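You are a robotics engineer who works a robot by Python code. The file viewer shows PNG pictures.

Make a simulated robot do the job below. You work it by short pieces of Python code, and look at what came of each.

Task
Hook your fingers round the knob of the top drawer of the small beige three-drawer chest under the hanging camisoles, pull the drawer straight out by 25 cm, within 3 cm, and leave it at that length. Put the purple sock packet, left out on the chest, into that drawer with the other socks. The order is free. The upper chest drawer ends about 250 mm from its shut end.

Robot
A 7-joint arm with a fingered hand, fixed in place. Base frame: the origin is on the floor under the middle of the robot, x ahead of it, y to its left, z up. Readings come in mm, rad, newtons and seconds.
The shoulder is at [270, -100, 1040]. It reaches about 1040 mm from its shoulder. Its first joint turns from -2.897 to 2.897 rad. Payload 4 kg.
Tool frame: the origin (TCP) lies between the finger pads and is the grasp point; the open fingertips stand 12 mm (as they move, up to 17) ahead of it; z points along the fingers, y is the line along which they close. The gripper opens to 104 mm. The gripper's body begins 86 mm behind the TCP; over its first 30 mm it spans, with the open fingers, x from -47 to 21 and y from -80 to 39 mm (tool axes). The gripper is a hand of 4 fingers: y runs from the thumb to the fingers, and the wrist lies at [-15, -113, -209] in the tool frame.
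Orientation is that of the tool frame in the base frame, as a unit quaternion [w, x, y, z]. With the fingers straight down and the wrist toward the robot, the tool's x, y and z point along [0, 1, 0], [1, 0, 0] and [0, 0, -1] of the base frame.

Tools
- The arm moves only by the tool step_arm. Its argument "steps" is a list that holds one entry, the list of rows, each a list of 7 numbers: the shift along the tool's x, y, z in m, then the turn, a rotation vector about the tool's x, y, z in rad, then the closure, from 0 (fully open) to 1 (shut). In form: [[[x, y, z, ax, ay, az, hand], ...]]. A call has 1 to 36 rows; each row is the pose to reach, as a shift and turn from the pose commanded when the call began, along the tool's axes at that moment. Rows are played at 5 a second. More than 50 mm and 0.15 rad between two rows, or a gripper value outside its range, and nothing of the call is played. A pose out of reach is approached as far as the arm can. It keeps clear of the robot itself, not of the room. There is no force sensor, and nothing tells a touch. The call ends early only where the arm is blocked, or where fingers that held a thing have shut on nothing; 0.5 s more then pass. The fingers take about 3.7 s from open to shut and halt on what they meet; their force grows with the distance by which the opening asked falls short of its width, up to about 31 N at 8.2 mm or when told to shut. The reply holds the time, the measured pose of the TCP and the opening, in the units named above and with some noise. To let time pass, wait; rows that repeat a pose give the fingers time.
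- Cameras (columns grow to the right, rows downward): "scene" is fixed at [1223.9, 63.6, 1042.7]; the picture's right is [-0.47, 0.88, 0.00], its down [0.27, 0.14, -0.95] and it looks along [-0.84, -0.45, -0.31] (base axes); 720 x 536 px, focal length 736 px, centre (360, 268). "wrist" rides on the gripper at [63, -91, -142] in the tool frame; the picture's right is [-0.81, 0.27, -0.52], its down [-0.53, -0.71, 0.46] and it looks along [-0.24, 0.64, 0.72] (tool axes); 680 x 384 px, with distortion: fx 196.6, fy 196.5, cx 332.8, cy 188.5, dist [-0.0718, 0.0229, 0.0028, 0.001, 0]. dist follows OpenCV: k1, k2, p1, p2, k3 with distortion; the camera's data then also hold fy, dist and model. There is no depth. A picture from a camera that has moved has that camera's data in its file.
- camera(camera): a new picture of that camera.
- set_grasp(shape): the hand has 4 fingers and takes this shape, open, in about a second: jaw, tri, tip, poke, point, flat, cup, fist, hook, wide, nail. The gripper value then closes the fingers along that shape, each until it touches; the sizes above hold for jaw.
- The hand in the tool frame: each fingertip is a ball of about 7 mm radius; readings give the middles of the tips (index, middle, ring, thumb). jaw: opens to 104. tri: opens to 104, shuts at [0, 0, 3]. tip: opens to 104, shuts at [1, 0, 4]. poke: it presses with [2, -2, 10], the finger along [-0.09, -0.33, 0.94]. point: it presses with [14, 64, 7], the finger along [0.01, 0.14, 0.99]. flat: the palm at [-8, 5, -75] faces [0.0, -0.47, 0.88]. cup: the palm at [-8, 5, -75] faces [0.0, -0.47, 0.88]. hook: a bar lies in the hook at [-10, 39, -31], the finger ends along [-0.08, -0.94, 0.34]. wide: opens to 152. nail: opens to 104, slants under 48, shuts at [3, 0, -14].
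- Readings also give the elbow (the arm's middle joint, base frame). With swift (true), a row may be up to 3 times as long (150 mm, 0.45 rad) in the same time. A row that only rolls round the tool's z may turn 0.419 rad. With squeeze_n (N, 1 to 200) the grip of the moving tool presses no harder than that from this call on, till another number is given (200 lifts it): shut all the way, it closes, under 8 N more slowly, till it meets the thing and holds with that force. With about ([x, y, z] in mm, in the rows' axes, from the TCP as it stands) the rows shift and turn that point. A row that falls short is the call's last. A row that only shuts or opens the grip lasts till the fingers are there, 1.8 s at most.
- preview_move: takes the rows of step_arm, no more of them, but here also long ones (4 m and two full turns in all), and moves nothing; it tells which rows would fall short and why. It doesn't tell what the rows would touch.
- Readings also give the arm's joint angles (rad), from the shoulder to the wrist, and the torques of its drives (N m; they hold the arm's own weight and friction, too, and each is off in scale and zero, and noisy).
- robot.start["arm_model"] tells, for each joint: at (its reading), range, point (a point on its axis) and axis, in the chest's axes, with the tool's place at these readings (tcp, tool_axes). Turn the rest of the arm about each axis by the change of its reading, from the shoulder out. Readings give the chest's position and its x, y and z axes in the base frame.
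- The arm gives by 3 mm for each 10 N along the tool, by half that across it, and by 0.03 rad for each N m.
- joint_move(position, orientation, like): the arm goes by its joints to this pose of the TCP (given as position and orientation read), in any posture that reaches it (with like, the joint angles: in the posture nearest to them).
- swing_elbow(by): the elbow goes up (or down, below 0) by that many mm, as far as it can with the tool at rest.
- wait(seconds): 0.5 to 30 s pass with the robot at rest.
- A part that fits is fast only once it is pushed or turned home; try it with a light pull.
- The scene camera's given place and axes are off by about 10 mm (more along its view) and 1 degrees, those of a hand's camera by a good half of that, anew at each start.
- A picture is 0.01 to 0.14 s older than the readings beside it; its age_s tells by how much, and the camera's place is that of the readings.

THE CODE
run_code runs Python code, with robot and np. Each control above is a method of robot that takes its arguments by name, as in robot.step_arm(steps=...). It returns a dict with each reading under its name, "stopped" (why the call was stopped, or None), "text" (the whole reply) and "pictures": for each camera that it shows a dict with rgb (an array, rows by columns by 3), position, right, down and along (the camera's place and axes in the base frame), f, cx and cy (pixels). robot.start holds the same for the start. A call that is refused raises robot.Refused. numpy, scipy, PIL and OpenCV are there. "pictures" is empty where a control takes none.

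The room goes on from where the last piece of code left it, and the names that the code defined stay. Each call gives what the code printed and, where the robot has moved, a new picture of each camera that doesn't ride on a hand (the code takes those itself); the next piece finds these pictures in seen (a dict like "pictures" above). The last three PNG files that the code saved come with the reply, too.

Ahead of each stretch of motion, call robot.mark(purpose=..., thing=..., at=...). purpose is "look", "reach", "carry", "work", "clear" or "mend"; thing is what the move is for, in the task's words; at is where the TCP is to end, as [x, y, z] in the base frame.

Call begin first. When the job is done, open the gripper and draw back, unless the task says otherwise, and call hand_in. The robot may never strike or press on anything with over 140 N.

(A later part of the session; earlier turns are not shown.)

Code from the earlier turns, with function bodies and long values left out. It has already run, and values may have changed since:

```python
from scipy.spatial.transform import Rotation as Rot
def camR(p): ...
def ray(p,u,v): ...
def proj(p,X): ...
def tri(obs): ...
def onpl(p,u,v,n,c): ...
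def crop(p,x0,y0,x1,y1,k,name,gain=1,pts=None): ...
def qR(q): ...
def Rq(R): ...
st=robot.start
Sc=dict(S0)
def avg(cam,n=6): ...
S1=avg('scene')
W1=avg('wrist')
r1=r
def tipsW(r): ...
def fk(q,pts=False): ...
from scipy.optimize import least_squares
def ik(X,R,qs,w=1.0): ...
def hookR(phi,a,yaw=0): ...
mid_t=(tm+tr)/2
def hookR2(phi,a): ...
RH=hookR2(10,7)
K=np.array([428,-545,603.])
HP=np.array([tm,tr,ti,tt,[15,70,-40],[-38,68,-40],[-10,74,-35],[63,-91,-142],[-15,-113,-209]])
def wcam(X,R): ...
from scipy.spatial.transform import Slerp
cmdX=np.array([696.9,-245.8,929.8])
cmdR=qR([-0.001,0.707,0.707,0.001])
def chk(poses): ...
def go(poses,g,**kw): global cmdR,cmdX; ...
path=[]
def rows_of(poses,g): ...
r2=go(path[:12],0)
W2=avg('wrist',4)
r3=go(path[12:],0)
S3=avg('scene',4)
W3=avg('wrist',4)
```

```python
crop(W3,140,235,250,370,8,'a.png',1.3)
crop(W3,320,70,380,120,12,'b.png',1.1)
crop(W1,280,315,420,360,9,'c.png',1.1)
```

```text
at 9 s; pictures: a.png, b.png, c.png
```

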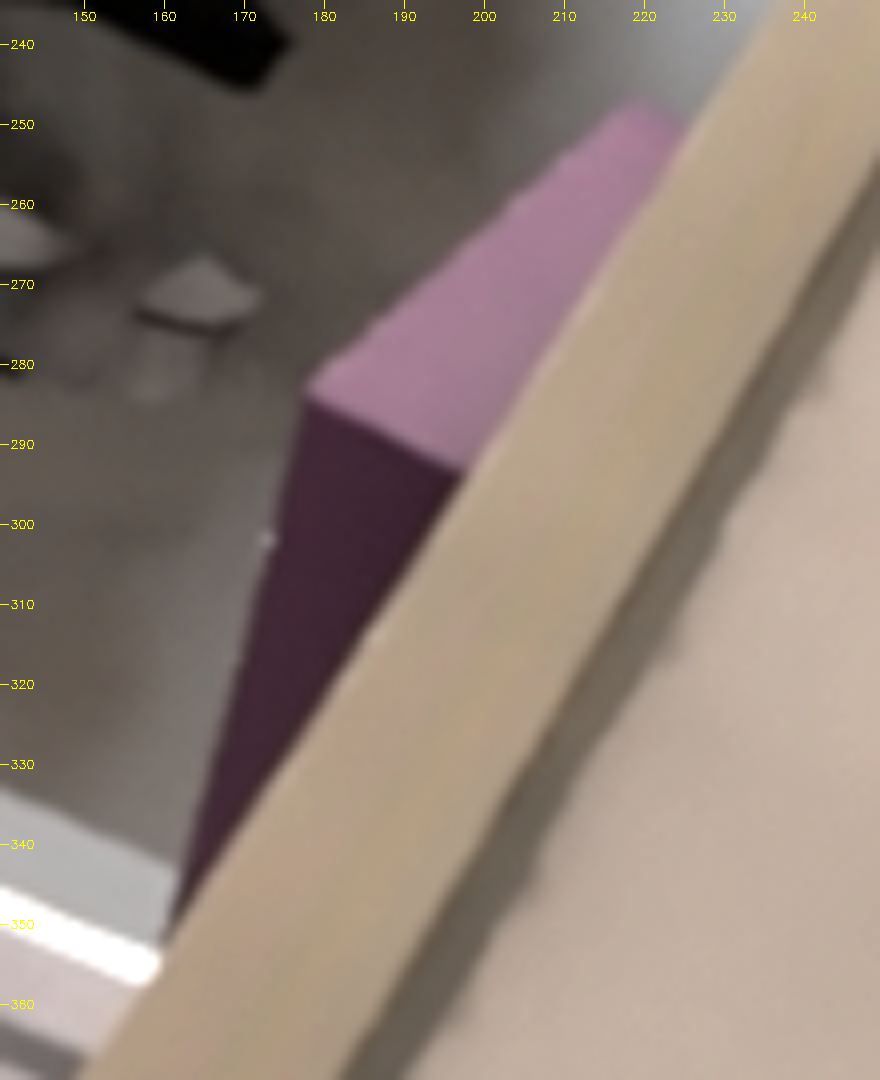

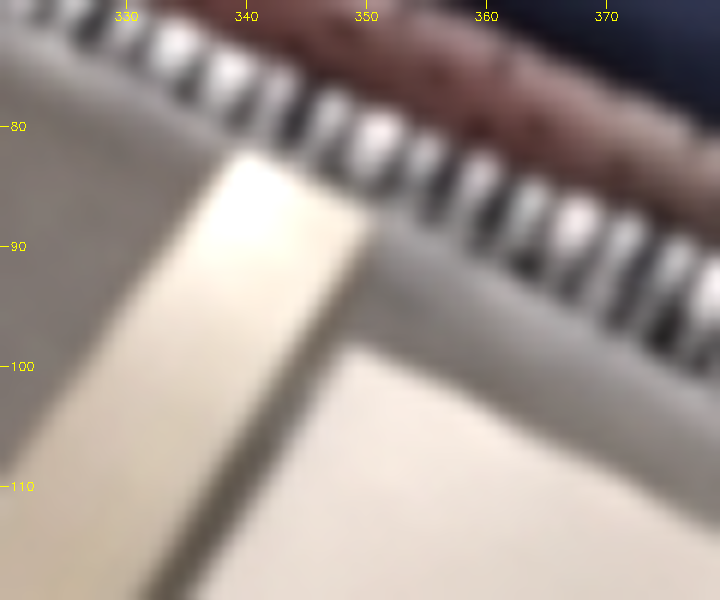

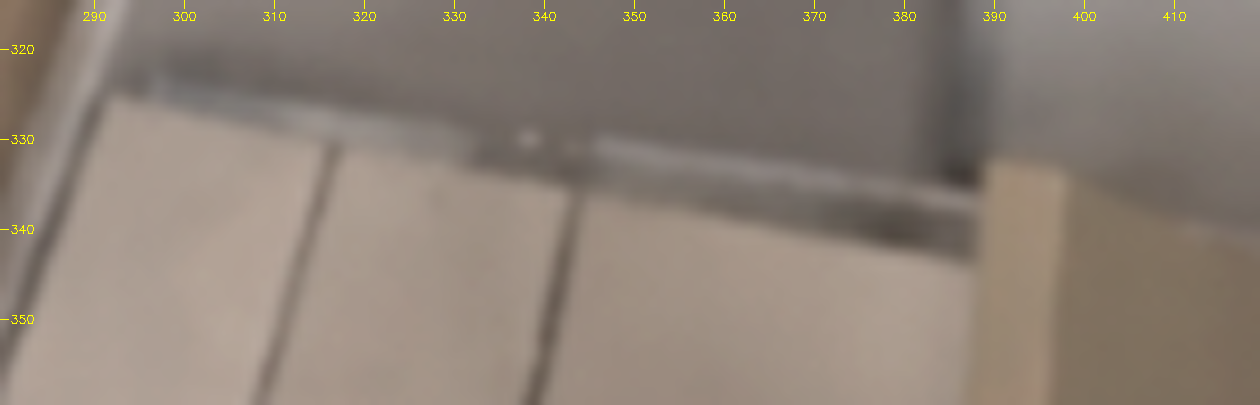

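```python
def adj(P,d):
    Q=dict(P);M=camR(P);Q['position']=P['position']+M@d[:3];M=M@Rot.from_rotvec(d[3:6]).as_matrix()
    Q.update(right=M[:,0],down=M[:,1],along=M[:,2]);return Q
pn=dict(cx=429,cy=-545,yaw=0,zt=715,th=25,hw=260,ov=9,dep=530,dw=244,zg=515,dz=170,zk=600,hc=21,px=558,py=-632,pa=2.33,pl=64,pw=35,ph=28)
names=list(pn)
def model(m):
    Rz=Rot.from_euler('z',m['yaw']).as_matrix();C=lambda x,y,z:np.array([m['cx'],m['cy'],0])+Rz@[x,y,z]
    Rp=Rot.from_euler('z',m['pa']).as_matrix();Pk=lambda a,b,c:np.array([m['px'],m['py'],m['zt']])+Rp@[a*m['pl'],b*m['pw'],c*m['ph']]
    return dict(nt=C(m['hw'],m['ov'],m['zt']),nb=C(m['hw'],m['ov'],m['zt']-m['th']),rt=C(-m['hw'],m['ov'],m['zt']),rb=C(-m['hw'],m['ov'],m['zt']-m['th']),
      far=C(-m['hw'],-m['dep'],m['zt']),g1n=C(m['dw'],0,m['zg']),g1r=C(-m['dw'],0,m['zg']),g2n=C(m['dw'],0,m['zg']-m['dz']),g2r=C(-m['dw'],0,m['zg']-m['dz']),
      s1=C(0,0,m['zk']),s2=C(0,0,m['zk']-m['dz']),s3=C(0,0,m['zk']-2*m['dz']),h1=C(0,m['hc'],m['zk']),h2=C(0,m['hc'],m['zk']-m['dz']),
      pA=Pk(1,-1,1),pAb=Pk(1,-1,0),pB=Pk(-1,-1,1),pBb=Pk(-1,-1,0),pC=Pk(1,1,1),pCb=Pk(1,1,0),pD=Pk(-1,1,1))
obs={'S':dict(nt=(118.2,338),nb=(119.7,357.8),rt=(352.7,231.2),rb=(352.5,245.5),far=(129,197),g1n=(142.5,481),g1r=(343.5,342.5),g2r=(343.3,425.5),s1=(259.3,345.9),s2=(263.2,447.9),h1=(270.6,348.3),h2=(273.5,450.6),
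   pA=(194,273.4),pAb=(195.4,294.2),pB=(88.6,282.2),pBb=(90.8,303.5),pC=(189.7,257.8),pD=(91,265.2)),
 'W1':dict(nt=(398,333.3),nb=(389,332),g1n=(343.6,335.6),g2n=(316.8,330.5)),
 'W2':dict(nt=(448.3,274.8),rt=(80,309.5),rb=(98,292),g1r=(178.5,214.5),g2r=(213,174.5),s1=(272.5,233.3),s2=(285.7,180),s3=(295.2,145.3),h1=(268.7,226),h2=(283.5,173.9),
   pA=(339.7,316.8),pAb=(338,294),pB=(403.2,331.4),pBb=(397.7,312.7),pC=(309.5,332.3),pCb=(310.6,311.5),pD=(372.3,345.4)),
 'W3':dict(rt=(339.3,81.7),rb=(350.8,87.3),h1=(344.2,241.3),pA=(177.5,283.2),pC=(218,246.5))}
WV={'W1':W1,'W2':W2,'W3':W3}
tipobs=[('S',st,[(310.3,188.7),(290.5,189.3),(272.7,181.3),(375.7,163.7)],1.2),('S',r1,[(328,161.5),(304.5,168),None,(365.5,132.5)],1.5),
 ('S',r3,[(322,333.3),(316.3,341.7),(316.6,355.2),(347,310)],1.0),
 ('W3',r3,[(349.2,188.3),(361.2,198.2),(379.2,210.7),None],1.2),('W1',r1,[(349,187.7),(360.8,195.3),(376.6,205),None],1.2)]
def unpack(x):
    m=dict(zip(names,x[:len(names)]));x=x[len(names):]
    cams={'S':adj(S1,x[:6])}
    for i,k in enumerate(WV): cams[k]=adj(WV[k],x[6:12]+x[12+6*i:18+6*i])
    return m,cams,x
def res(x,verb=False):
    m,cams,d=unpack(x);pts=model(m);r=[]
    for c,o in obs.items():
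        e=proj(cams[c],[pts[k] for k in o])-np.array(list(o.values()));r+=list(e.ravel()/.6)
        if verb: print(c,{k:tuple(v.round(1).tolist()) for k,v in zip(o,e)})
    for c,rr,o,sg in tipobs:
        cam=cams[c] if c=='S' else adj(WV[c],d[6:12])
        for T,uv in zip(tipsW(rr),o):
            if uv: 
                e=proj(cam,T)[0]-uv;r+=list(e/sg/1.3)
                if verb: print(c,'tip',e.round(1))
    r+=list(d[:6]/[8,8,14,.015,.015,.015])+list(d[6:12]/[4,4,7,.009,.009,.009])
    for i in range(len(WV)): r+=list(d[12+6*i:18+6*i]/[.8,.8,.8,.002,.002,.002])
    return np.array(r)
def solve():
    global sol,M_,CAM,DD
    sol=least_squares(res,np.r_[list(pn.values()),np.zeros(12+6*len(WV))],x_scale='jac')
    M_,CAM,DD=unpack(sol.x);sd=np.sqrt(np.diag(np.linalg.inv(sol.jac.T@sol.jac)))
    print({k:(round(float(v),3),round(float(s),3)) for (k,v),s in zip(M_.items(),sd)});print(DD.reshape(-1,6),sol.cost)
solve();res(sol.x,True);print(tipsW(r3))
for P,r in ((W1,r1),(W2,r2),(W3,r3)): print(qR(r['orientation']).T@(P['position']-r['position']))
```

```text
{'cx': (422.463, 1.055), 'cy': (-550.998, 1.657), 'yaw': (-0.0, 0.003), 'zt': (710.334, 0.793), 'th': (24.825, 0.518), 'hw': (266.281, 1.341), 'ov': (5.99, 0.708), 'dep': (526.957, 3.039), 'dw': (245.95, 1.276), 'zg': (508.298, 1.487), 'dz': (173.562, 1.001), 'zk': (595.721, 1.135), 'hc': (19.444, 0.775), 'px': (558.99, 0.777), 'py': (-635.314, 1.609), 'pa': (2.369, 0.006), 'pl': (64.756, 0.376), 'pw': (35.065, 0.422), 'ph': (29.664, 0.415)}
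[[ 3.381 -2.382 -4.766 -0.006 -0.015 -0.011]
 [ 2.203 -1.224  9.857 -0.004 -0.014 -0.001]
 [-0.247 -0.226  0.218  0.002 -0.001  0.001]
 [-0.636 -0.364  0.396 -0.002 -0.001  0.   ]
 [-0.104  0.129 -0.239  0.    -0.    -0.001]] 63.2637138760237
S {'nt': (-0.1, -0.4), 'nb': (0.5, -0.2), 'rt': (-0.3, -0.1), 'rb': (-0.2, -0.7), 'far': (0.1, -0.5), 'g1n': (0.2, -0.6), 'g1r': (0.0, -0.8), 'g2r': (0.3, 1.4), 's1': (0.0, -0.2), 's2': (0.2, -0.0), 'h1': (-0.6, 0.1), 'h2': (0.1, 0.7), 'pA': (-0.4, -0.1), 'pAb': (-0.4, 0.4), 'pB': (-0.2, -0.2), 'pBb': (0.2, 0.5), 'pC': (-0.0, 0.0), 'pD': (0.2, 0.2)}
W1 {'nt': (-0.3, -0.1), 'nb': (0.1, 0.2), 'g1n': (0.4, -0.1), 'g2n': (-0.5, -0.5)}
W2 {'nt': (0.9, -0.1), 'rt': (0.1, 0.6), 'rb': (0.3, -0.4), 'g1r': (0.2, -0.5), 'g2r': (-1.1, -0.8), 's1': (-0.6, -0.5), 's2': (0.3, -0.2), 's3': (-0.9, 4.5), 'h1': (-0.1, -0.3), 'h2': (0.5, -0.5), 'pA': (-0.7, -0.0), 'pAb': (-0.3, -0.2), 'pB': (0.1, 1.1), 'pBb': (0.2, -0.4), 'pC': (0.0, -0.0), 'pCb': (-0.2, -0.7), 'pD': (-0.2, -0.8)}
W3 {'rt': (-0.4, -0.5), 'rb': (0.0, 0.0), 'h1': (-0.2, 0.0), 'pA': (-0.2, 0.2), 'pC': (0.6, 0.2)}
S tip [-0.4  0.5]
S tip [0.6 0.5]
S tip [ 1.1 -0.3]
S tip [-0.4  0.5]
S tip [-0.7 -1.1]
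S tip [ 1.2 -0.4]
S tip [-0.6  0.6]
S tip [0.5 1.3]
S tip [ 0.8 -0. ]
S tip [-0.2  0.8]
S tip [ 0.1 -0.1]
W3 tip [ 1.5 -0.9]
W3 tip [ 0.2 -1.3]
W3 tip [0.5 0.1]
W1 tip [ 0.2 -0.4]
W1 tip [0.1 0.8]
W1 tip [1.2 3.3]
[[ 395.761 -456.831  623.998]
 [ 393.618 -467.579  609.675]
 [ 398.83  -465.742  589.342]
 [ 374.193 -428.198  660.663]]
[  63.401  -90.3   -141.621]
[  62.022  -90.743 -144.373]
[  62.921  -90.867 -141.478]
at 9 s; pictures: none, as the robot has not moved
```

```python
del obs['W2']['s3'];tipobs.pop();del obs['W2']['g2r'],obs['S']['g2r'],obs['W1']['g2n']
solve();res(sol.x,True);
K=model(M_)['s1']
ang=np.linspace(0,2*np.pi,24,endpoint=False)
def circ(y,r,K=None): return np.array([K+[r*np.cos(a),y,r*np.sin(a)] for a in ang])
pts=np.r_[circ(0,6,K),circ(15,14,K),circ(25,14,K)]
crop(S3,248,330,288,366,24,'a.png',1.5,proj(CAM['S'],pts))
crop(W2,250,210,290,245,24,'b.png',1.2,proj(CAM['W2'],pts))
crop(W3,324,222,364,260,24,'c.png',1.2,proj(CAM['W3'],pts))
```

```text
{'cx': (422.935, 1.072), 'cy': (-549.816, 1.683), 'yaw': (-0.003, 0.003), 'zt': (710.601, 0.808), 'th': (24.882, 0.521), 'hw': (266.046, 1.387), 'ov': (5.885, 0.729), 'dep': (528.149, 3.167), 'dw': (245.919, 1.339), 'zg': (507.923, 1.555), 'dz': (172.819, 1.133), 'zk': (596.193, 1.165), 'hc': (19.959, 0.791), 'px': (559.261, 0.785), 'py': (-634.435, 1.649), 'pa': (2.37, 0.006), 'pl': (64.808, 0.382), 'pw': (35.1, 0.423), 'ph': (29.707, 0.42)}
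[[ 2.479 -1.643 -5.759 -0.005 -0.013 -0.011]
 [ 1.325 -1.036  7.867 -0.    -0.012 -0.001]
 [-0.354 -0.121  0.232  0.001 -0.001  0.001]
 [-0.417 -0.142 -0.22  -0.    -0.001  0.001]
 [-0.005  0.39   0.189 -0.001  0.    -0.001]] 17.962693805156086
S {'nt': (-0.3, -0.5), 'nb': (0.3, -0.3), 'rt': (-0.2, 0.2), 'rb': (-0.0, -0.4), 'far': (0.1, -0.3), 'g1n': (-0.0, -0.1), 'g1r': (0.3, -0.2), 's1': (0.0, -0.1), 's2': (0.1, -0.3), 'h1': (-0.3, 0.3), 'h2': (0.3, 0.5), 'pA': (-0.3, -0.1), 'pAb': (-0.3, 0.5), 'pB': (-0.2, -0.2), 'pBb': (0.2, 0.6), 'pC': (0.0, 0.0), 'pD': (0.1, 0.2)}
W1 {'nt': (-0.5, -0.2), 'nb': (-0.1, 0.1), 'g1n': (0.1, -0.1)}
W2 {'nt': (0.2, -0.1), 'rt': (-0.3, 0.8), 'rb': (0.1, -0.3), 'g1r': (0.3, -0.4), 's1': (-0.4, -0.1), 's2': (0.3, 0.6), 'h1': (0.0, -0.1), 'h2': (0.5, 0.2), 'pA': (-0.5, -0.2), 'pAb': (-0.2, -0.2), 'pB': (0.1, 1.1), 'pBb': (0.1, -0.3), 'pC': (0.1, 0.1), 'pCb': (-0.1, -0.5), 'pD': (-0.2, -0.6)}
W3 {'rt': (-0.4, -0.3), 'rb': (0.0, 0.3), 'h1': (-0.2, -0.0), 'pA': (-0.1, 0.1), 'pC': (0.6, 0.2)}
S tip [-0.3  0.3]
S tip [0.7 0.3]
S tip [ 1.2 -0.5]
S tip [-0.5  0.4]
S tip [-0.6 -1.3]
S tip [ 1.3 -0.6]
S tip [-0.5  0.5]
S tip [0.  1.3]
S tip [0.4 0. ]
S tip [-0.6  0.8]
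S tip [-0.3 -0.1]
W3 tip [ 1.9 -0.3]
W3 tip [ 0.4 -0.8]
W3 tip [0.5 0.4]
at 9 s; pictures: a.png, b.png, c.png
```

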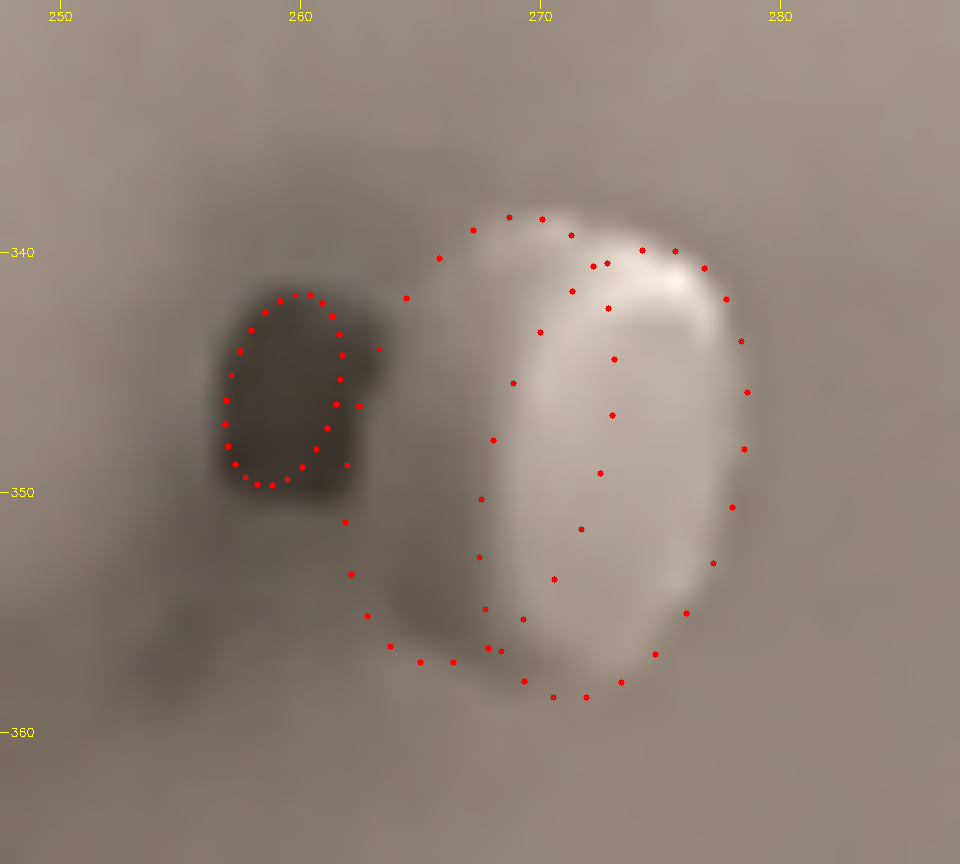

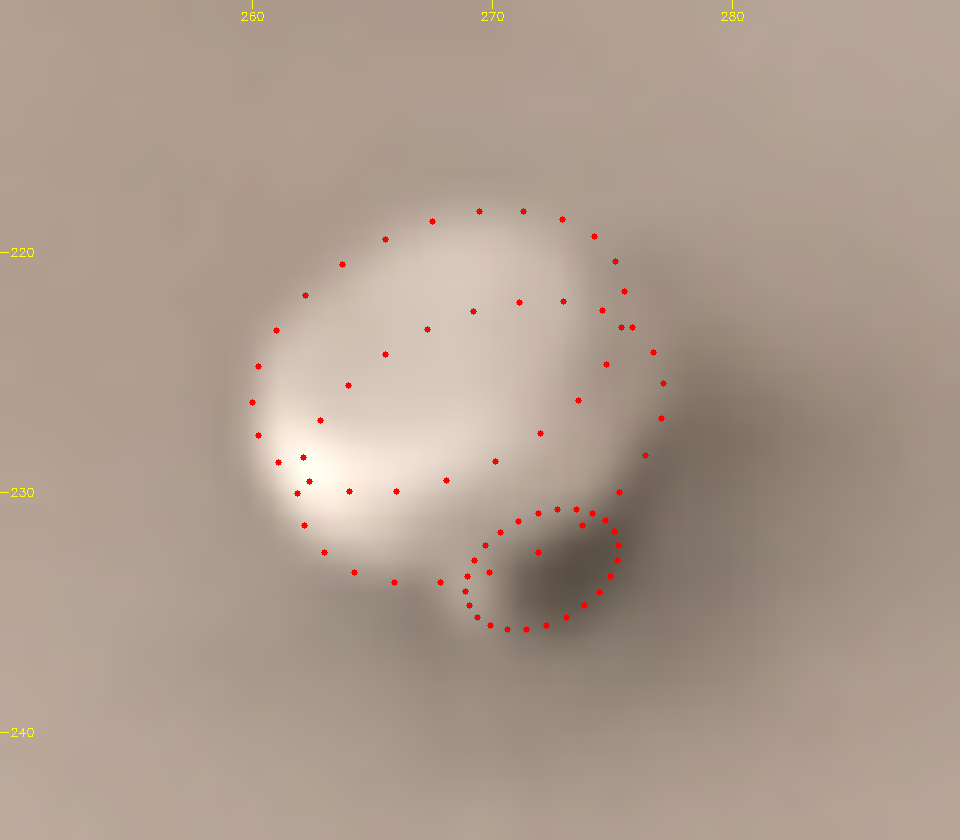

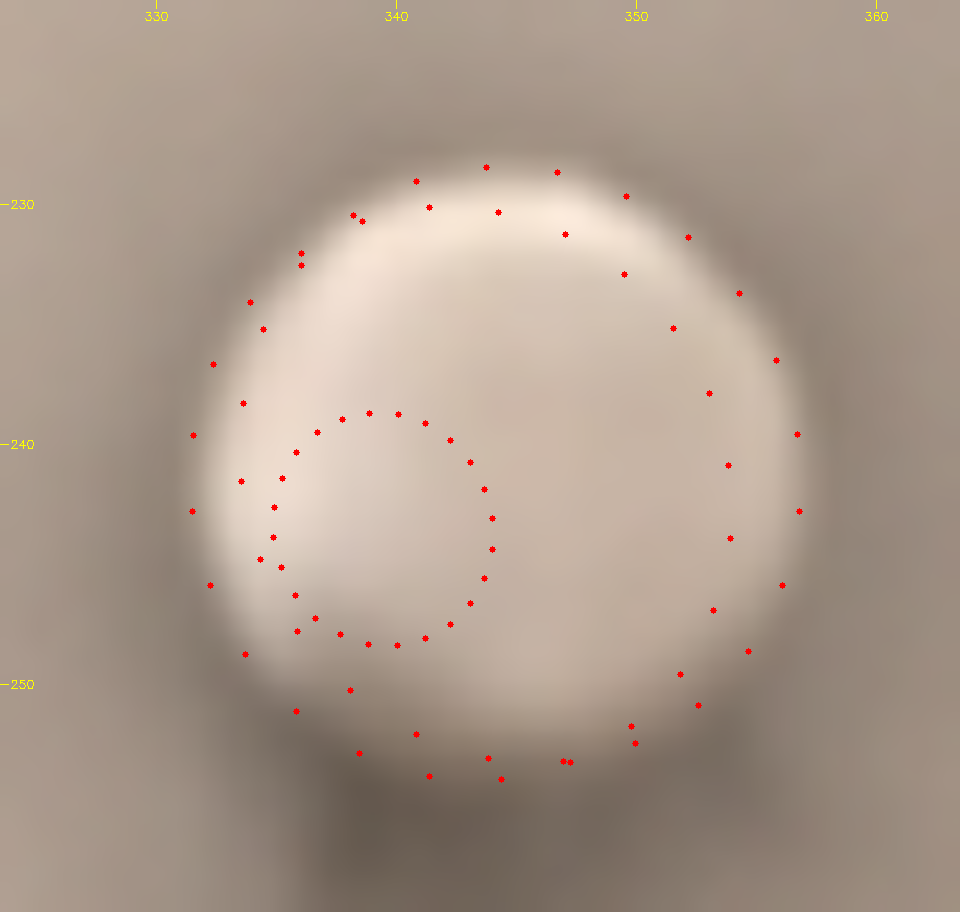

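```python
def lin(X1,R1,n,X0=None,R0=None,ease=True):
    X0=cmdX if X0 is None else X0;R0=cmdR if R0 is None else R0
    sl=Slerp([0,1],Rot.from_matrix([R0,R1]));out=[]
    for i in range(1,n+1):
        s=i/n
        if ease: s=0.5*s+0.5*(3*s*s-2*s**3)
        out.append((X0+(np.array(X1)-X0)*s,sl(min(s,1)).as_matrix()))
    return out
ft=np.array(r3['fingertips']);mid_t=(ft[1]+ft[2])/2
RH2=Rot.from_euler('x',-3.5,degrees=True).as_matrix()@RH
eB=np.array([.975,0,.222])
X=K-27*eB+[0,9.5,0]-RH2@mid_t
r4=go(lin(X,RH2,6),0)
S4=avg('scene',4);W4=avg('wrist',4)
def Wc_(W): return adj(W,DD[6:12])
print(tipsW(r4)-K)
crop(S4,235,305,305,370,14,'a.png',1.6,proj(CAM['S'],np.r_[[K],tipsW(r4)]))
crop(W4,325,175,395,240,14,'b.png',1.3,proj(Wc_(W4),np.r_[circ(25,14,K),circ(8,6,K),tipsW(r4)]))
```

```text
time: 10.6
position: [429.6, -539.4, 611.9]
orientation: [0.508, 0.486, -0.358, 0.615]
grip_width: 39.6
shape: hook
fingertips: [[7.0, 33.1, -17.4], [-9.3, 37.1, -10.8], [-28.8, 30.8, -15.7], [49.3, 48.9, -41.7]]
joint angles: [0.284, 1.895, -0.37, 1.689, -1.379, 1.379, -1.075]
joint torques: [0.07, -22.08, -4.47, 4.03, 0.31, 0.97, -0.12]
elbow: [640.1, -223.9, 869.7]
joints allow a turn about the tool's z of: [2.618, -0.873]

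err [-2.864  0.116  1.578] [ 0.001  0.001 -0.004]
[[-29.669  21.048  19.472]
 [-31.816   9.464   5.817]
 [-26.601  10.08  -14.589]
 [-51.226  51.833  54.357]]
at 11 s; pictures: scene, a.png, b.png
```

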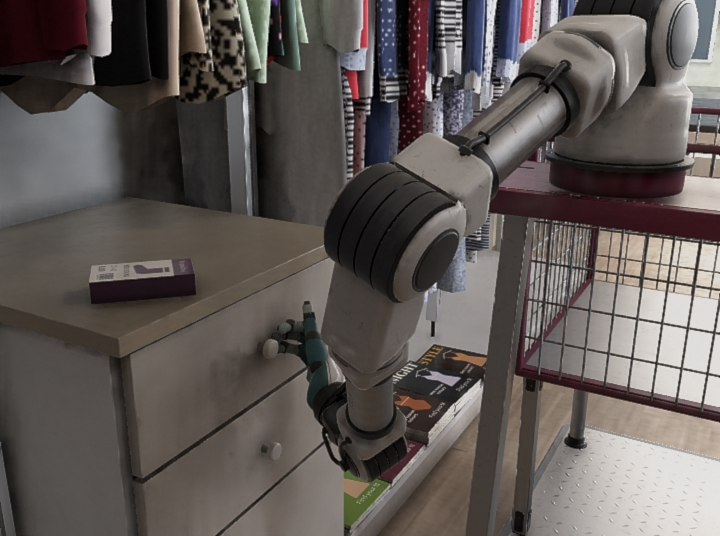

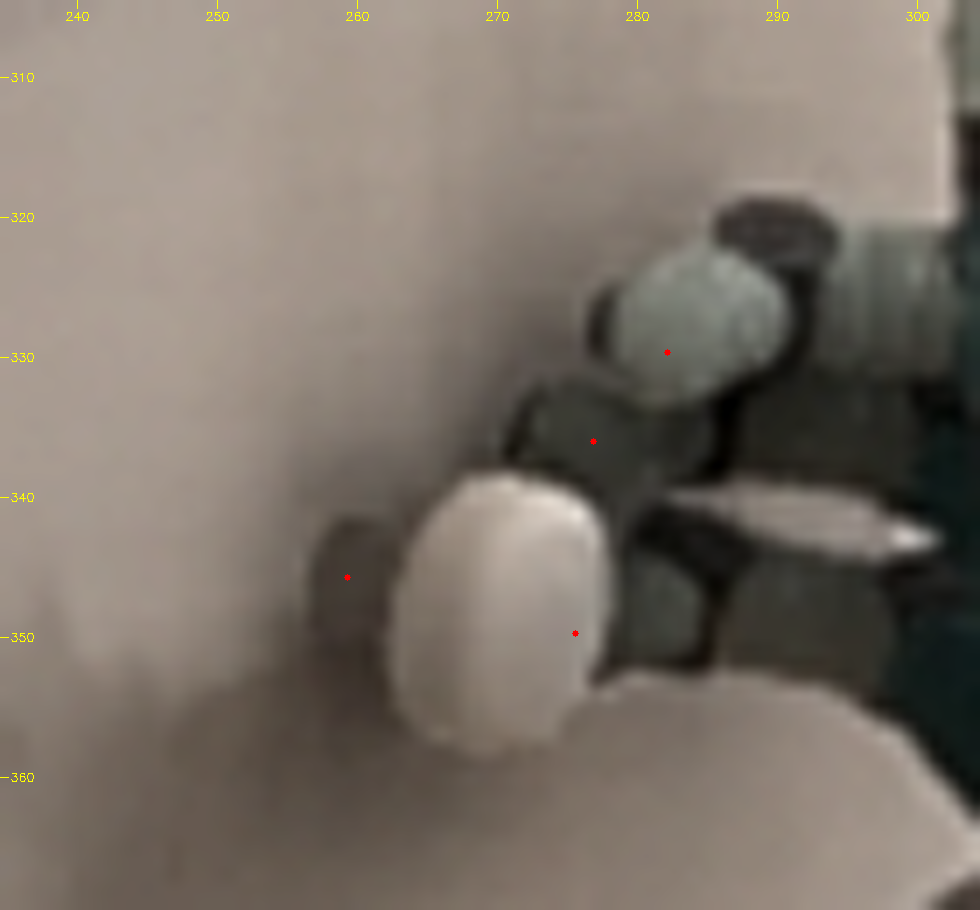

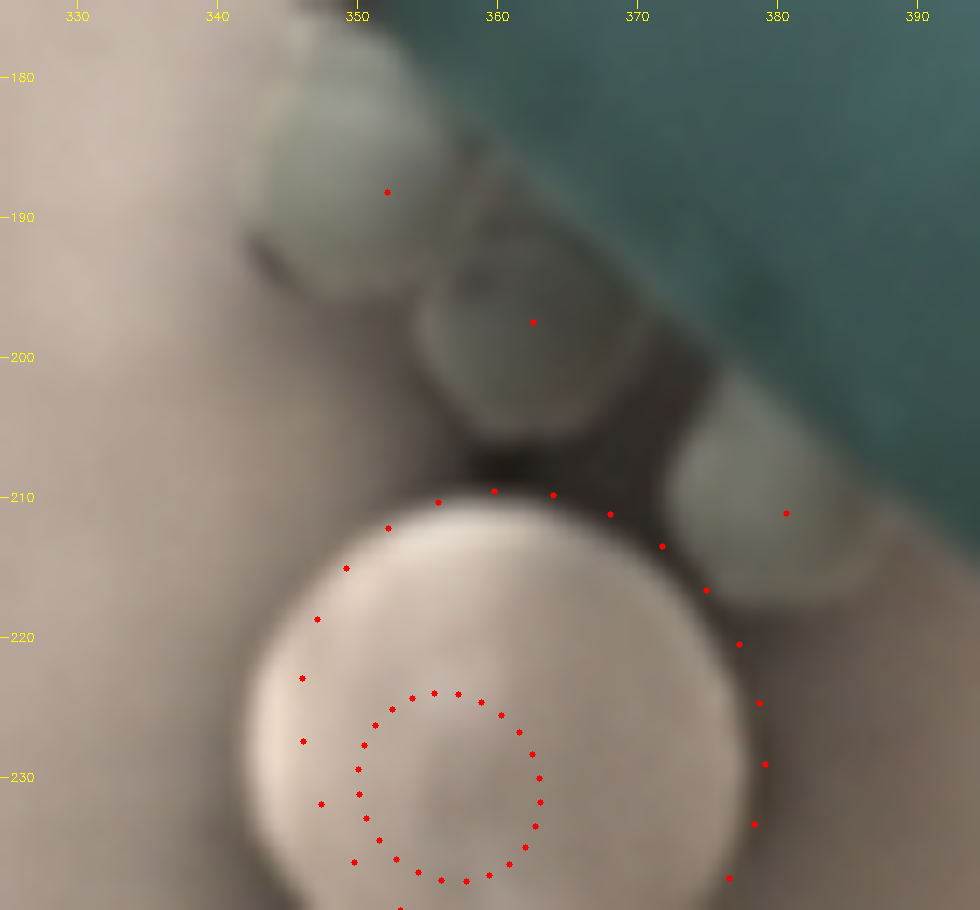

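```python
X0=cmdX.copy()
ps=[(X0+np.array(d),RH2) for d in ([4,-1.6,.5],[9,-2.3,1.2],[14,-2.3,2],[19,-2.3,2.6],[22.5,-2.3,3.1])]
r5=go(ps,0)
S5=avg('scene',4);W5=avg('wrist',4)
print(tipsW(r5)-K)
crop(S5,235,305,305,370,14,'a.png',1.6,proj(CAM['S'],np.r_[[K],tipsW(r5)]))
crop(W5,325,170,395,235,14,'b.png',1.3,proj(Wc_(W5),np.r_[circ(25,14,K),circ(8,6,K),tipsW(r5)]))
```

```text
time: 11.9
position: [450.7, -540.9, 615.3]
orientation: [0.509, 0.485, -0.36, 0.613]
grip_width: 39.6
shape: hook
fingertips: [[7.0, 33.1, -17.4], [-9.9, 37.5, -11.0], [-28.8, 30.8, -15.7], [49.3, 48.9, -41.7]]
joint angles: [0.284, 1.869, -0.358, 1.66, -1.374, 1.4, -1.127]
joint torques: [-0.64, -24.39, -5.91, 2.68, -0.23, 1.55, -0.12]
elbow: [645.1, -224.8, 877.2]
joints allow a turn about the tool's z of: [2.443, -0.873]

err [-4.264  0.916  1.878] [ 0.003  0.    -0.009]
[[ -8.507  19.756  22.87 ]
 [-11.143   8.144   8.582]
 [ -5.484   8.835 -11.209]
 [-29.903  50.601  57.802]]
at 12 s; pictures: scene, a.png, b.png
```

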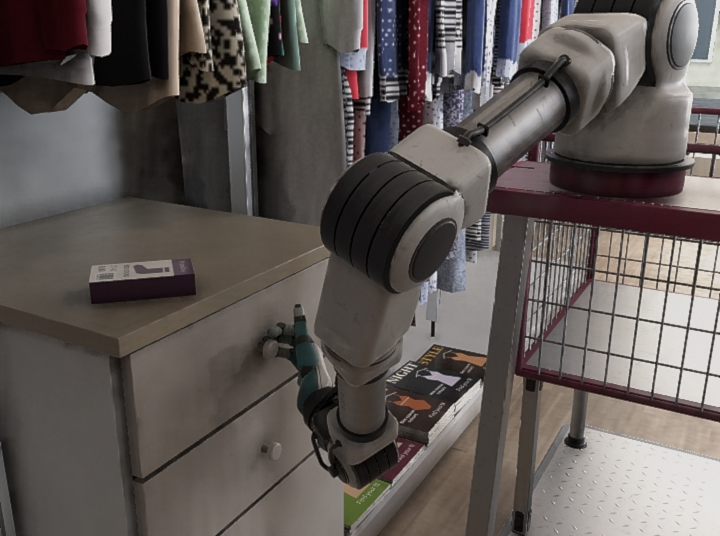

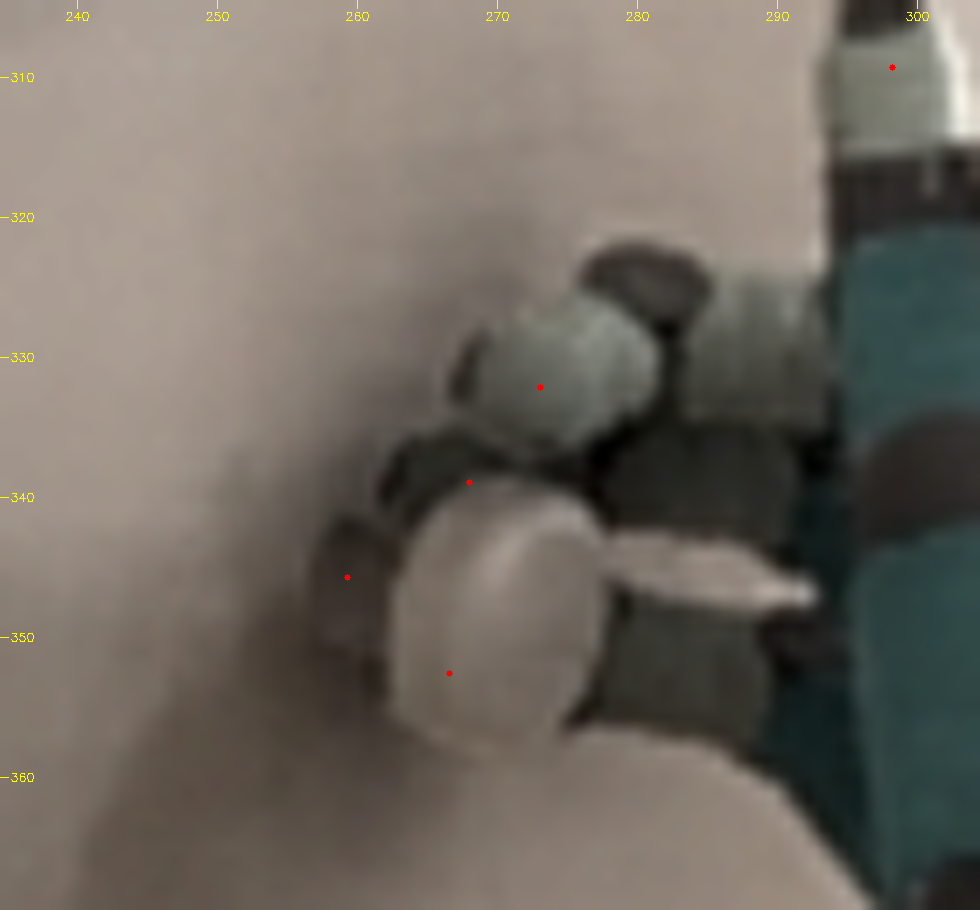

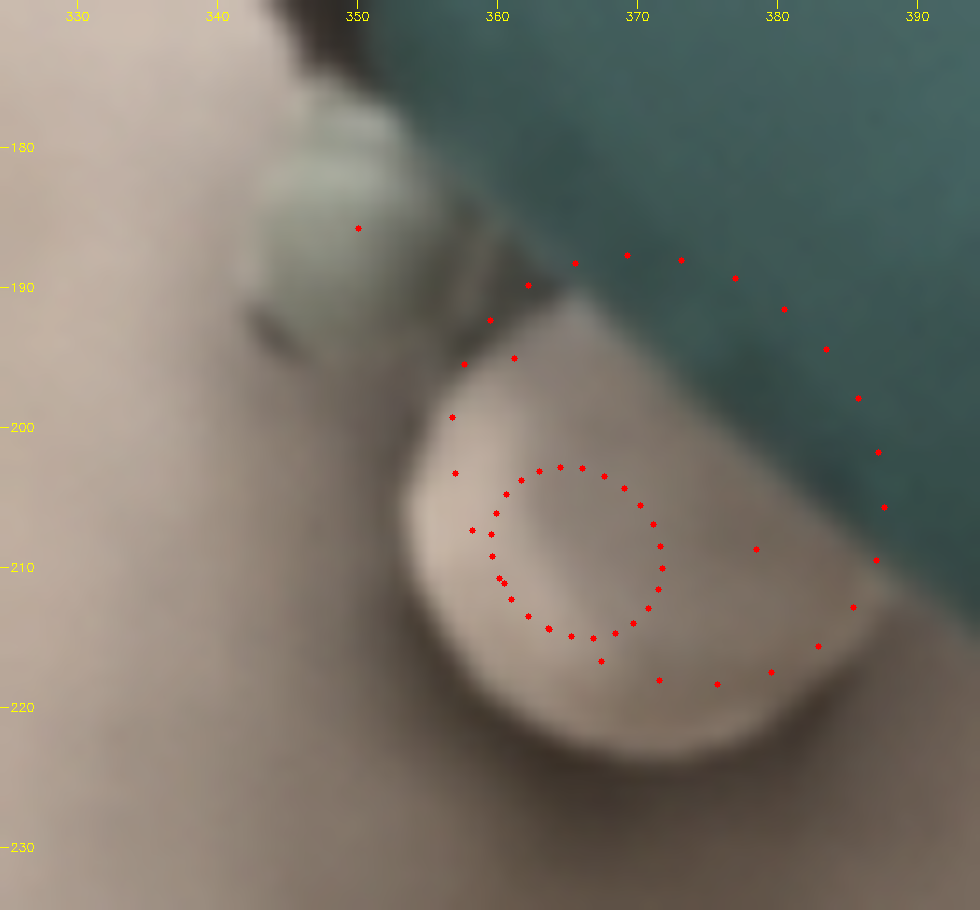

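```python
SC=CAM['S']
for xx in (340,355,370,385):
    a=onpl(SC,504,215,[1,0,0],xx);b=onpl(SC,466,530,[1,0,0],xx);print(xx,a,b,onpl(SC,469,186,[1,0,0],xx))
pts=[]
for xx in (340,370,400):
    a=onpl(SC,504,215,[1,0,0],xx);b=onpl(SC,466,530,[1,0,0],xx);pts+=[a+(b-a)*s for s in np.linspace(.1,1.3,7)]
crop(W2,0,0,300,110,4,'a.png',1.2,proj(CAM['W2'],pts))
ft=np.array(r5['fingertips'])
print((np.array(r5['position'])+[0,245,0]+HP@qR(r5['orientation']).T).round())
Xh=cmdX.copy()
print(robot.preview_move(steps=[rows_of([(Xh+[2,d,.5],RH2) for d in (50,100,150,200,250)],0)])['text'])
```

```text
340 [ 340.    -216.247  820.298] [ 340.    -241.389  332.921] [ 340.    -265.431  852.563]
355 [ 355.    -211.439  824.114] [ 355.    -236.155  344.978] [ 355.    -259.791  855.834]
370 [ 370.    -206.63   827.931] [ 370.    -230.921  357.036] [ 370.    -254.15   859.105]
385 [ 385.    -201.821  831.748] [ 385.    -225.687  369.094] [ 385.    -248.51   862.376]
Traceback (most recent call last):
  File "code19", line 8, in <module>
    crop(W2,0,0,300,110,4,'a.png',1.2,proj(CAM['W2'],pts))
    ~~~~^^^^^^^^^^^^^^^^^^^^^^^^^^^^^^^^^^^^^^^^^^^^^^^^^^
  File "code2", line 36, in crop
    for u,v in pts: cv2.circle(im,(int((u-x0+.5)*k),int((v-y0+.5)*k)),3,(255,0,0),-1)
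                    ~~~~~~~~~~^^^^^^^^^^^^^^^^^^^^^^^^^^^^^^^^^^^^^^^^^^^^^^^^^^^^^^^
cv2.error: OpenCV(4.12.0) :-1: error: (-5:Bad argument) in function 'circle'
> Overload resolution failed:
>  - Can't parse 'center'. Sequence item with index 0 has a wrong type
>  - Can't parse 'center'. Sequence item with index 0 has a wrong type
at 12 s; pictures: none, as the robot has not moved
```

```python
crop(W2,0,0,300,110,4,'a.png',1.2,np.clip(proj(CAM['W2'],pts),-1e3,1e3))
print((np.array(r5['position'])+[0,245,0]+HP@qR(r5['orientation']).T).round())
Xh=cmdX.copy()
print(robot.preview_move(steps=[rows_of([(Xh+[2,d,.5],RH2) for d in (50,100,150,200,250)],0)])['text'])
```

```text
[[ 411. -299.  605.]
 [ 414. -300.  586.]
 [ 414. -287.  620.]
 [ 393. -254.  654.]
 [ 373. -270.  623.]
 [ 376. -284.  572.]
 [ 371. -282.  600.]
 [ 506. -126.  633.]
 [ 513.  -79.  539.]]
every row is in reach
fingertips at the last pose, as now bent (base frame): [[419.0, -281.0, 620.0], [415.0, -293.0, 604.0], [421.0, -292.0, 584.0], [397.0, -250.0, 653.0]]
at 12 s; pictures: scene, a.png
```

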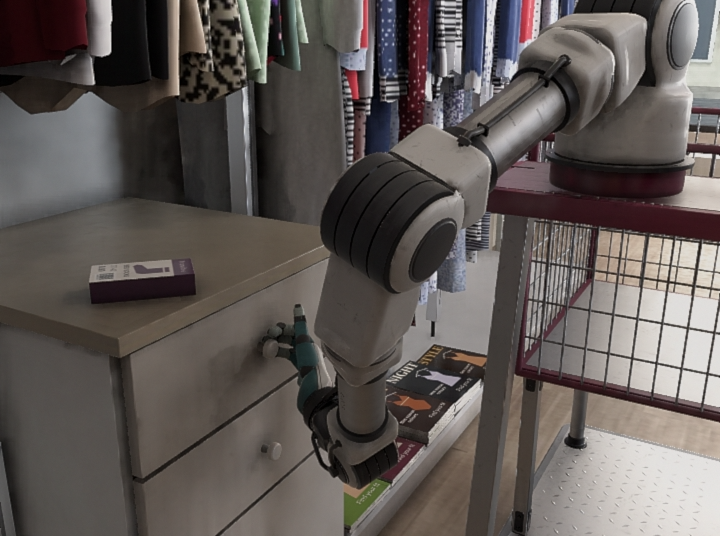

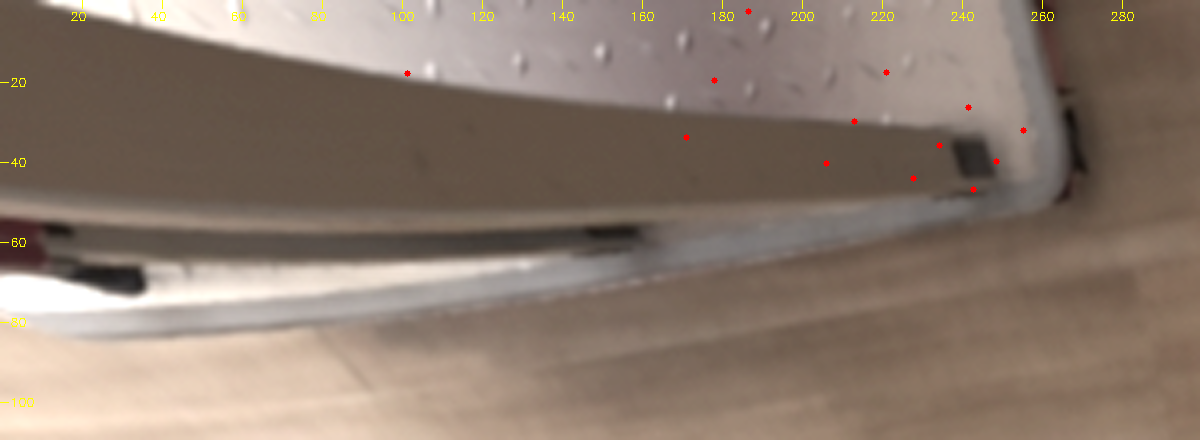

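```python
robot.mark(purpose='work',thing='top drawer',at=(Xh+[2,246,.5]).round().tolist())
r6=go([(Xh+[2,d,.5],RH2) for d in (2,7,15,26,38,50)],0)
S6=avg('scene',3);W6=avg('wrist',3)
print(tipsW(r6)-K)
crop(S6,100,220,400,520,3,'a.png',1.6,proj(SC,np.r_[[K+[0,50,0]],[model(M_)['g1n']+[0,50,0]]]))
crop(W6,325,170,395,235,14,'b.png',1.3)
```

```text
time: 13.6
position: [452.9, -493.2, 614.1]
orientation: [0.507, 0.487, -0.358, 0.614]
grip_width: 39.8
shape: hook
fingertips: [[7.0, 33.1, -17.4], [-9.9, 37.6, -9.9], [-29.3, 32.3, -15.8], [49.3, 48.9, -41.7]]
joint angles: [0.213, 1.864, -0.29, 1.721, -1.318, 1.433, -1.084]
joint torques: [-3.61, -26.05, -4.62, 2.62, -0.25, 3.36, -0.03]
elbow: [652.8, -192.3, 883.1]
joints allow a turn about the tool's z of: [2.618, -0.873]

err [-4.064 -1.384  0.178] [ 0.004  0.002 -0.003]
[[ -6.373  67.204  21.754]
 [ -8.798  54.536   7.763]
 [ -4.822  55.944 -12.766]
 [-27.907  97.874  56.755]]
at 14 s; pictures: scene, a.png, b.png
```

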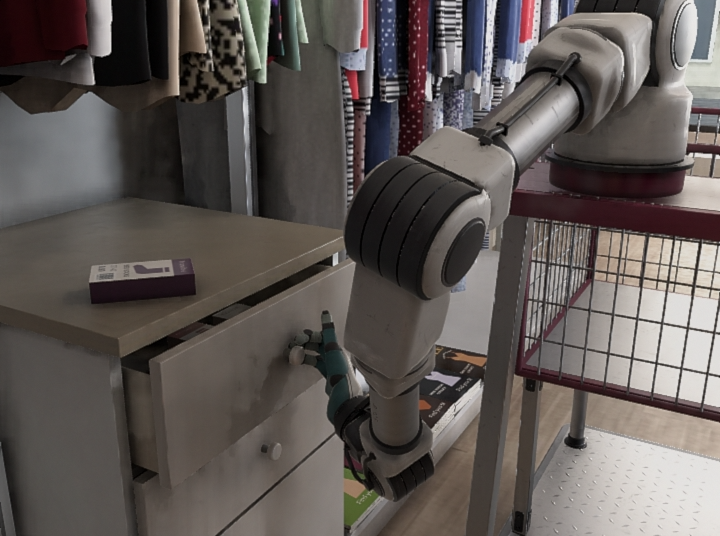

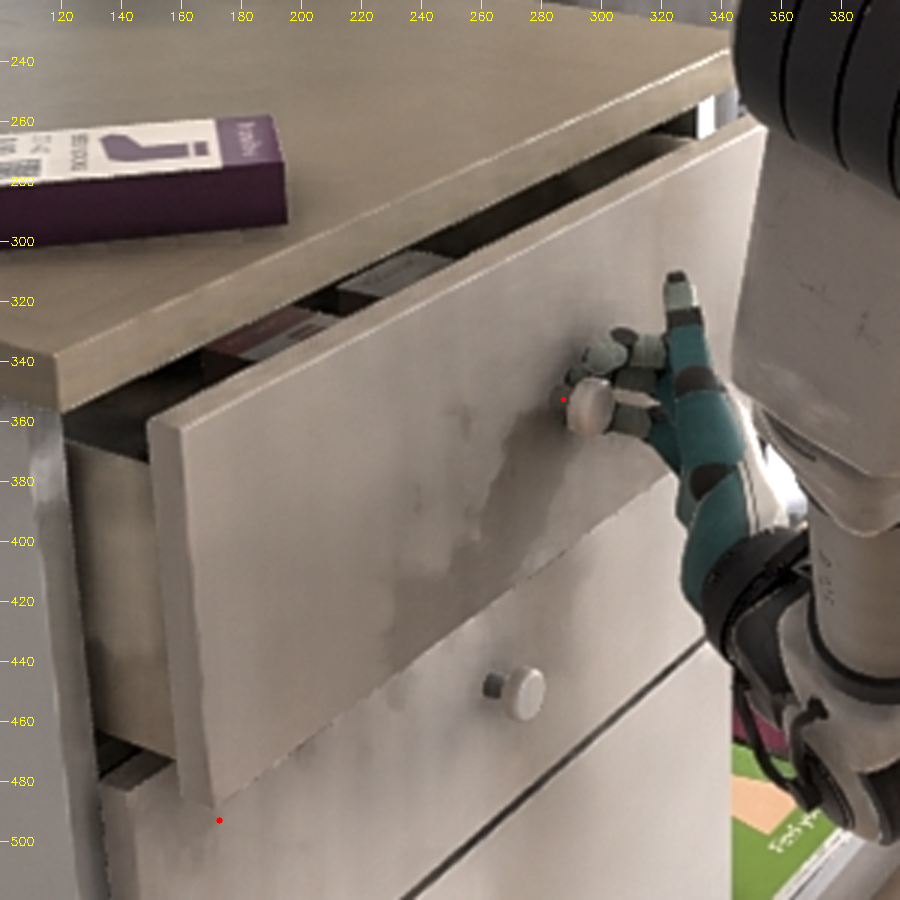

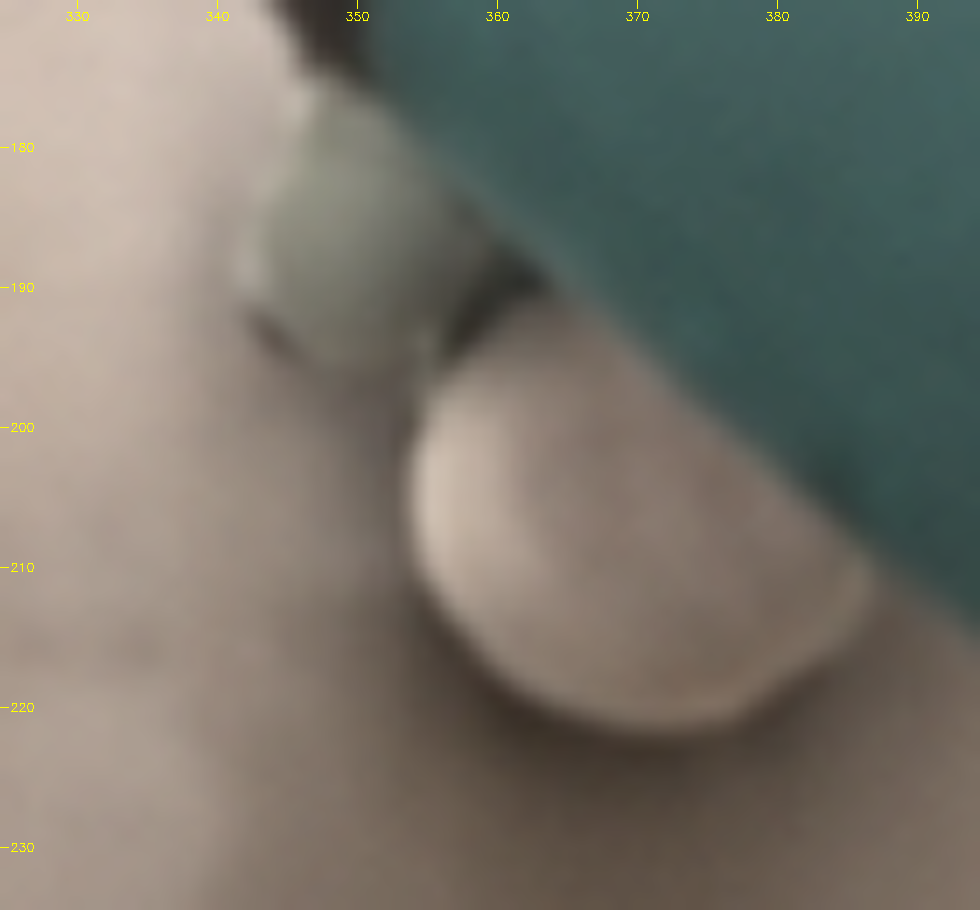

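```python
ds=[57,69,84,100,116,132,148,164,180,196,211,224,234,241,246,249]
r7=go([(Xh+[2,d,.5],RH2) for d in ds],0)
S7=avg('scene',3);W7=avg('wrist',3)
print(tipsW(r7)-K)
crop(S7,100,220,500,536,3,'a.png',1.6)
crop(W7,0,0,680,384,2,'b.png',1.2)
```

```text
time: 17.3
position: [451.3, -291.5, 613.5]
orientation: [0.509, 0.486, -0.357, 0.614]
grip_width: 39.9
shape: hook
fingertips: [[7.0, 33.1, -17.4], [-9.2, 38.4, -11.9], [-28.2, 30.7, -16.5], [49.3, 48.9, -41.7]]
joint angles: [-0.024, 1.855, 0.045, 1.808, -1.047, 1.618, -0.956]
joint torques: [-2.78, -27.26, -0.18, 3.5, -0.24, 3.88, 0.04]
elbow: [661.7, -89.8, 884.1]
joints allow a turn about the tool's z of: [2.793, -0.873]

err [-5.664  1.316 -0.422] [-0.     0.004 -0.005]
[[ -7.945 269.     21.154]
 [-11.666 258.159   7.392]
 [ -5.078 258.914 -12.546]
 [-29.368 299.864  56.052]]
at 17 s; pictures: scene, a.png, b.png
```

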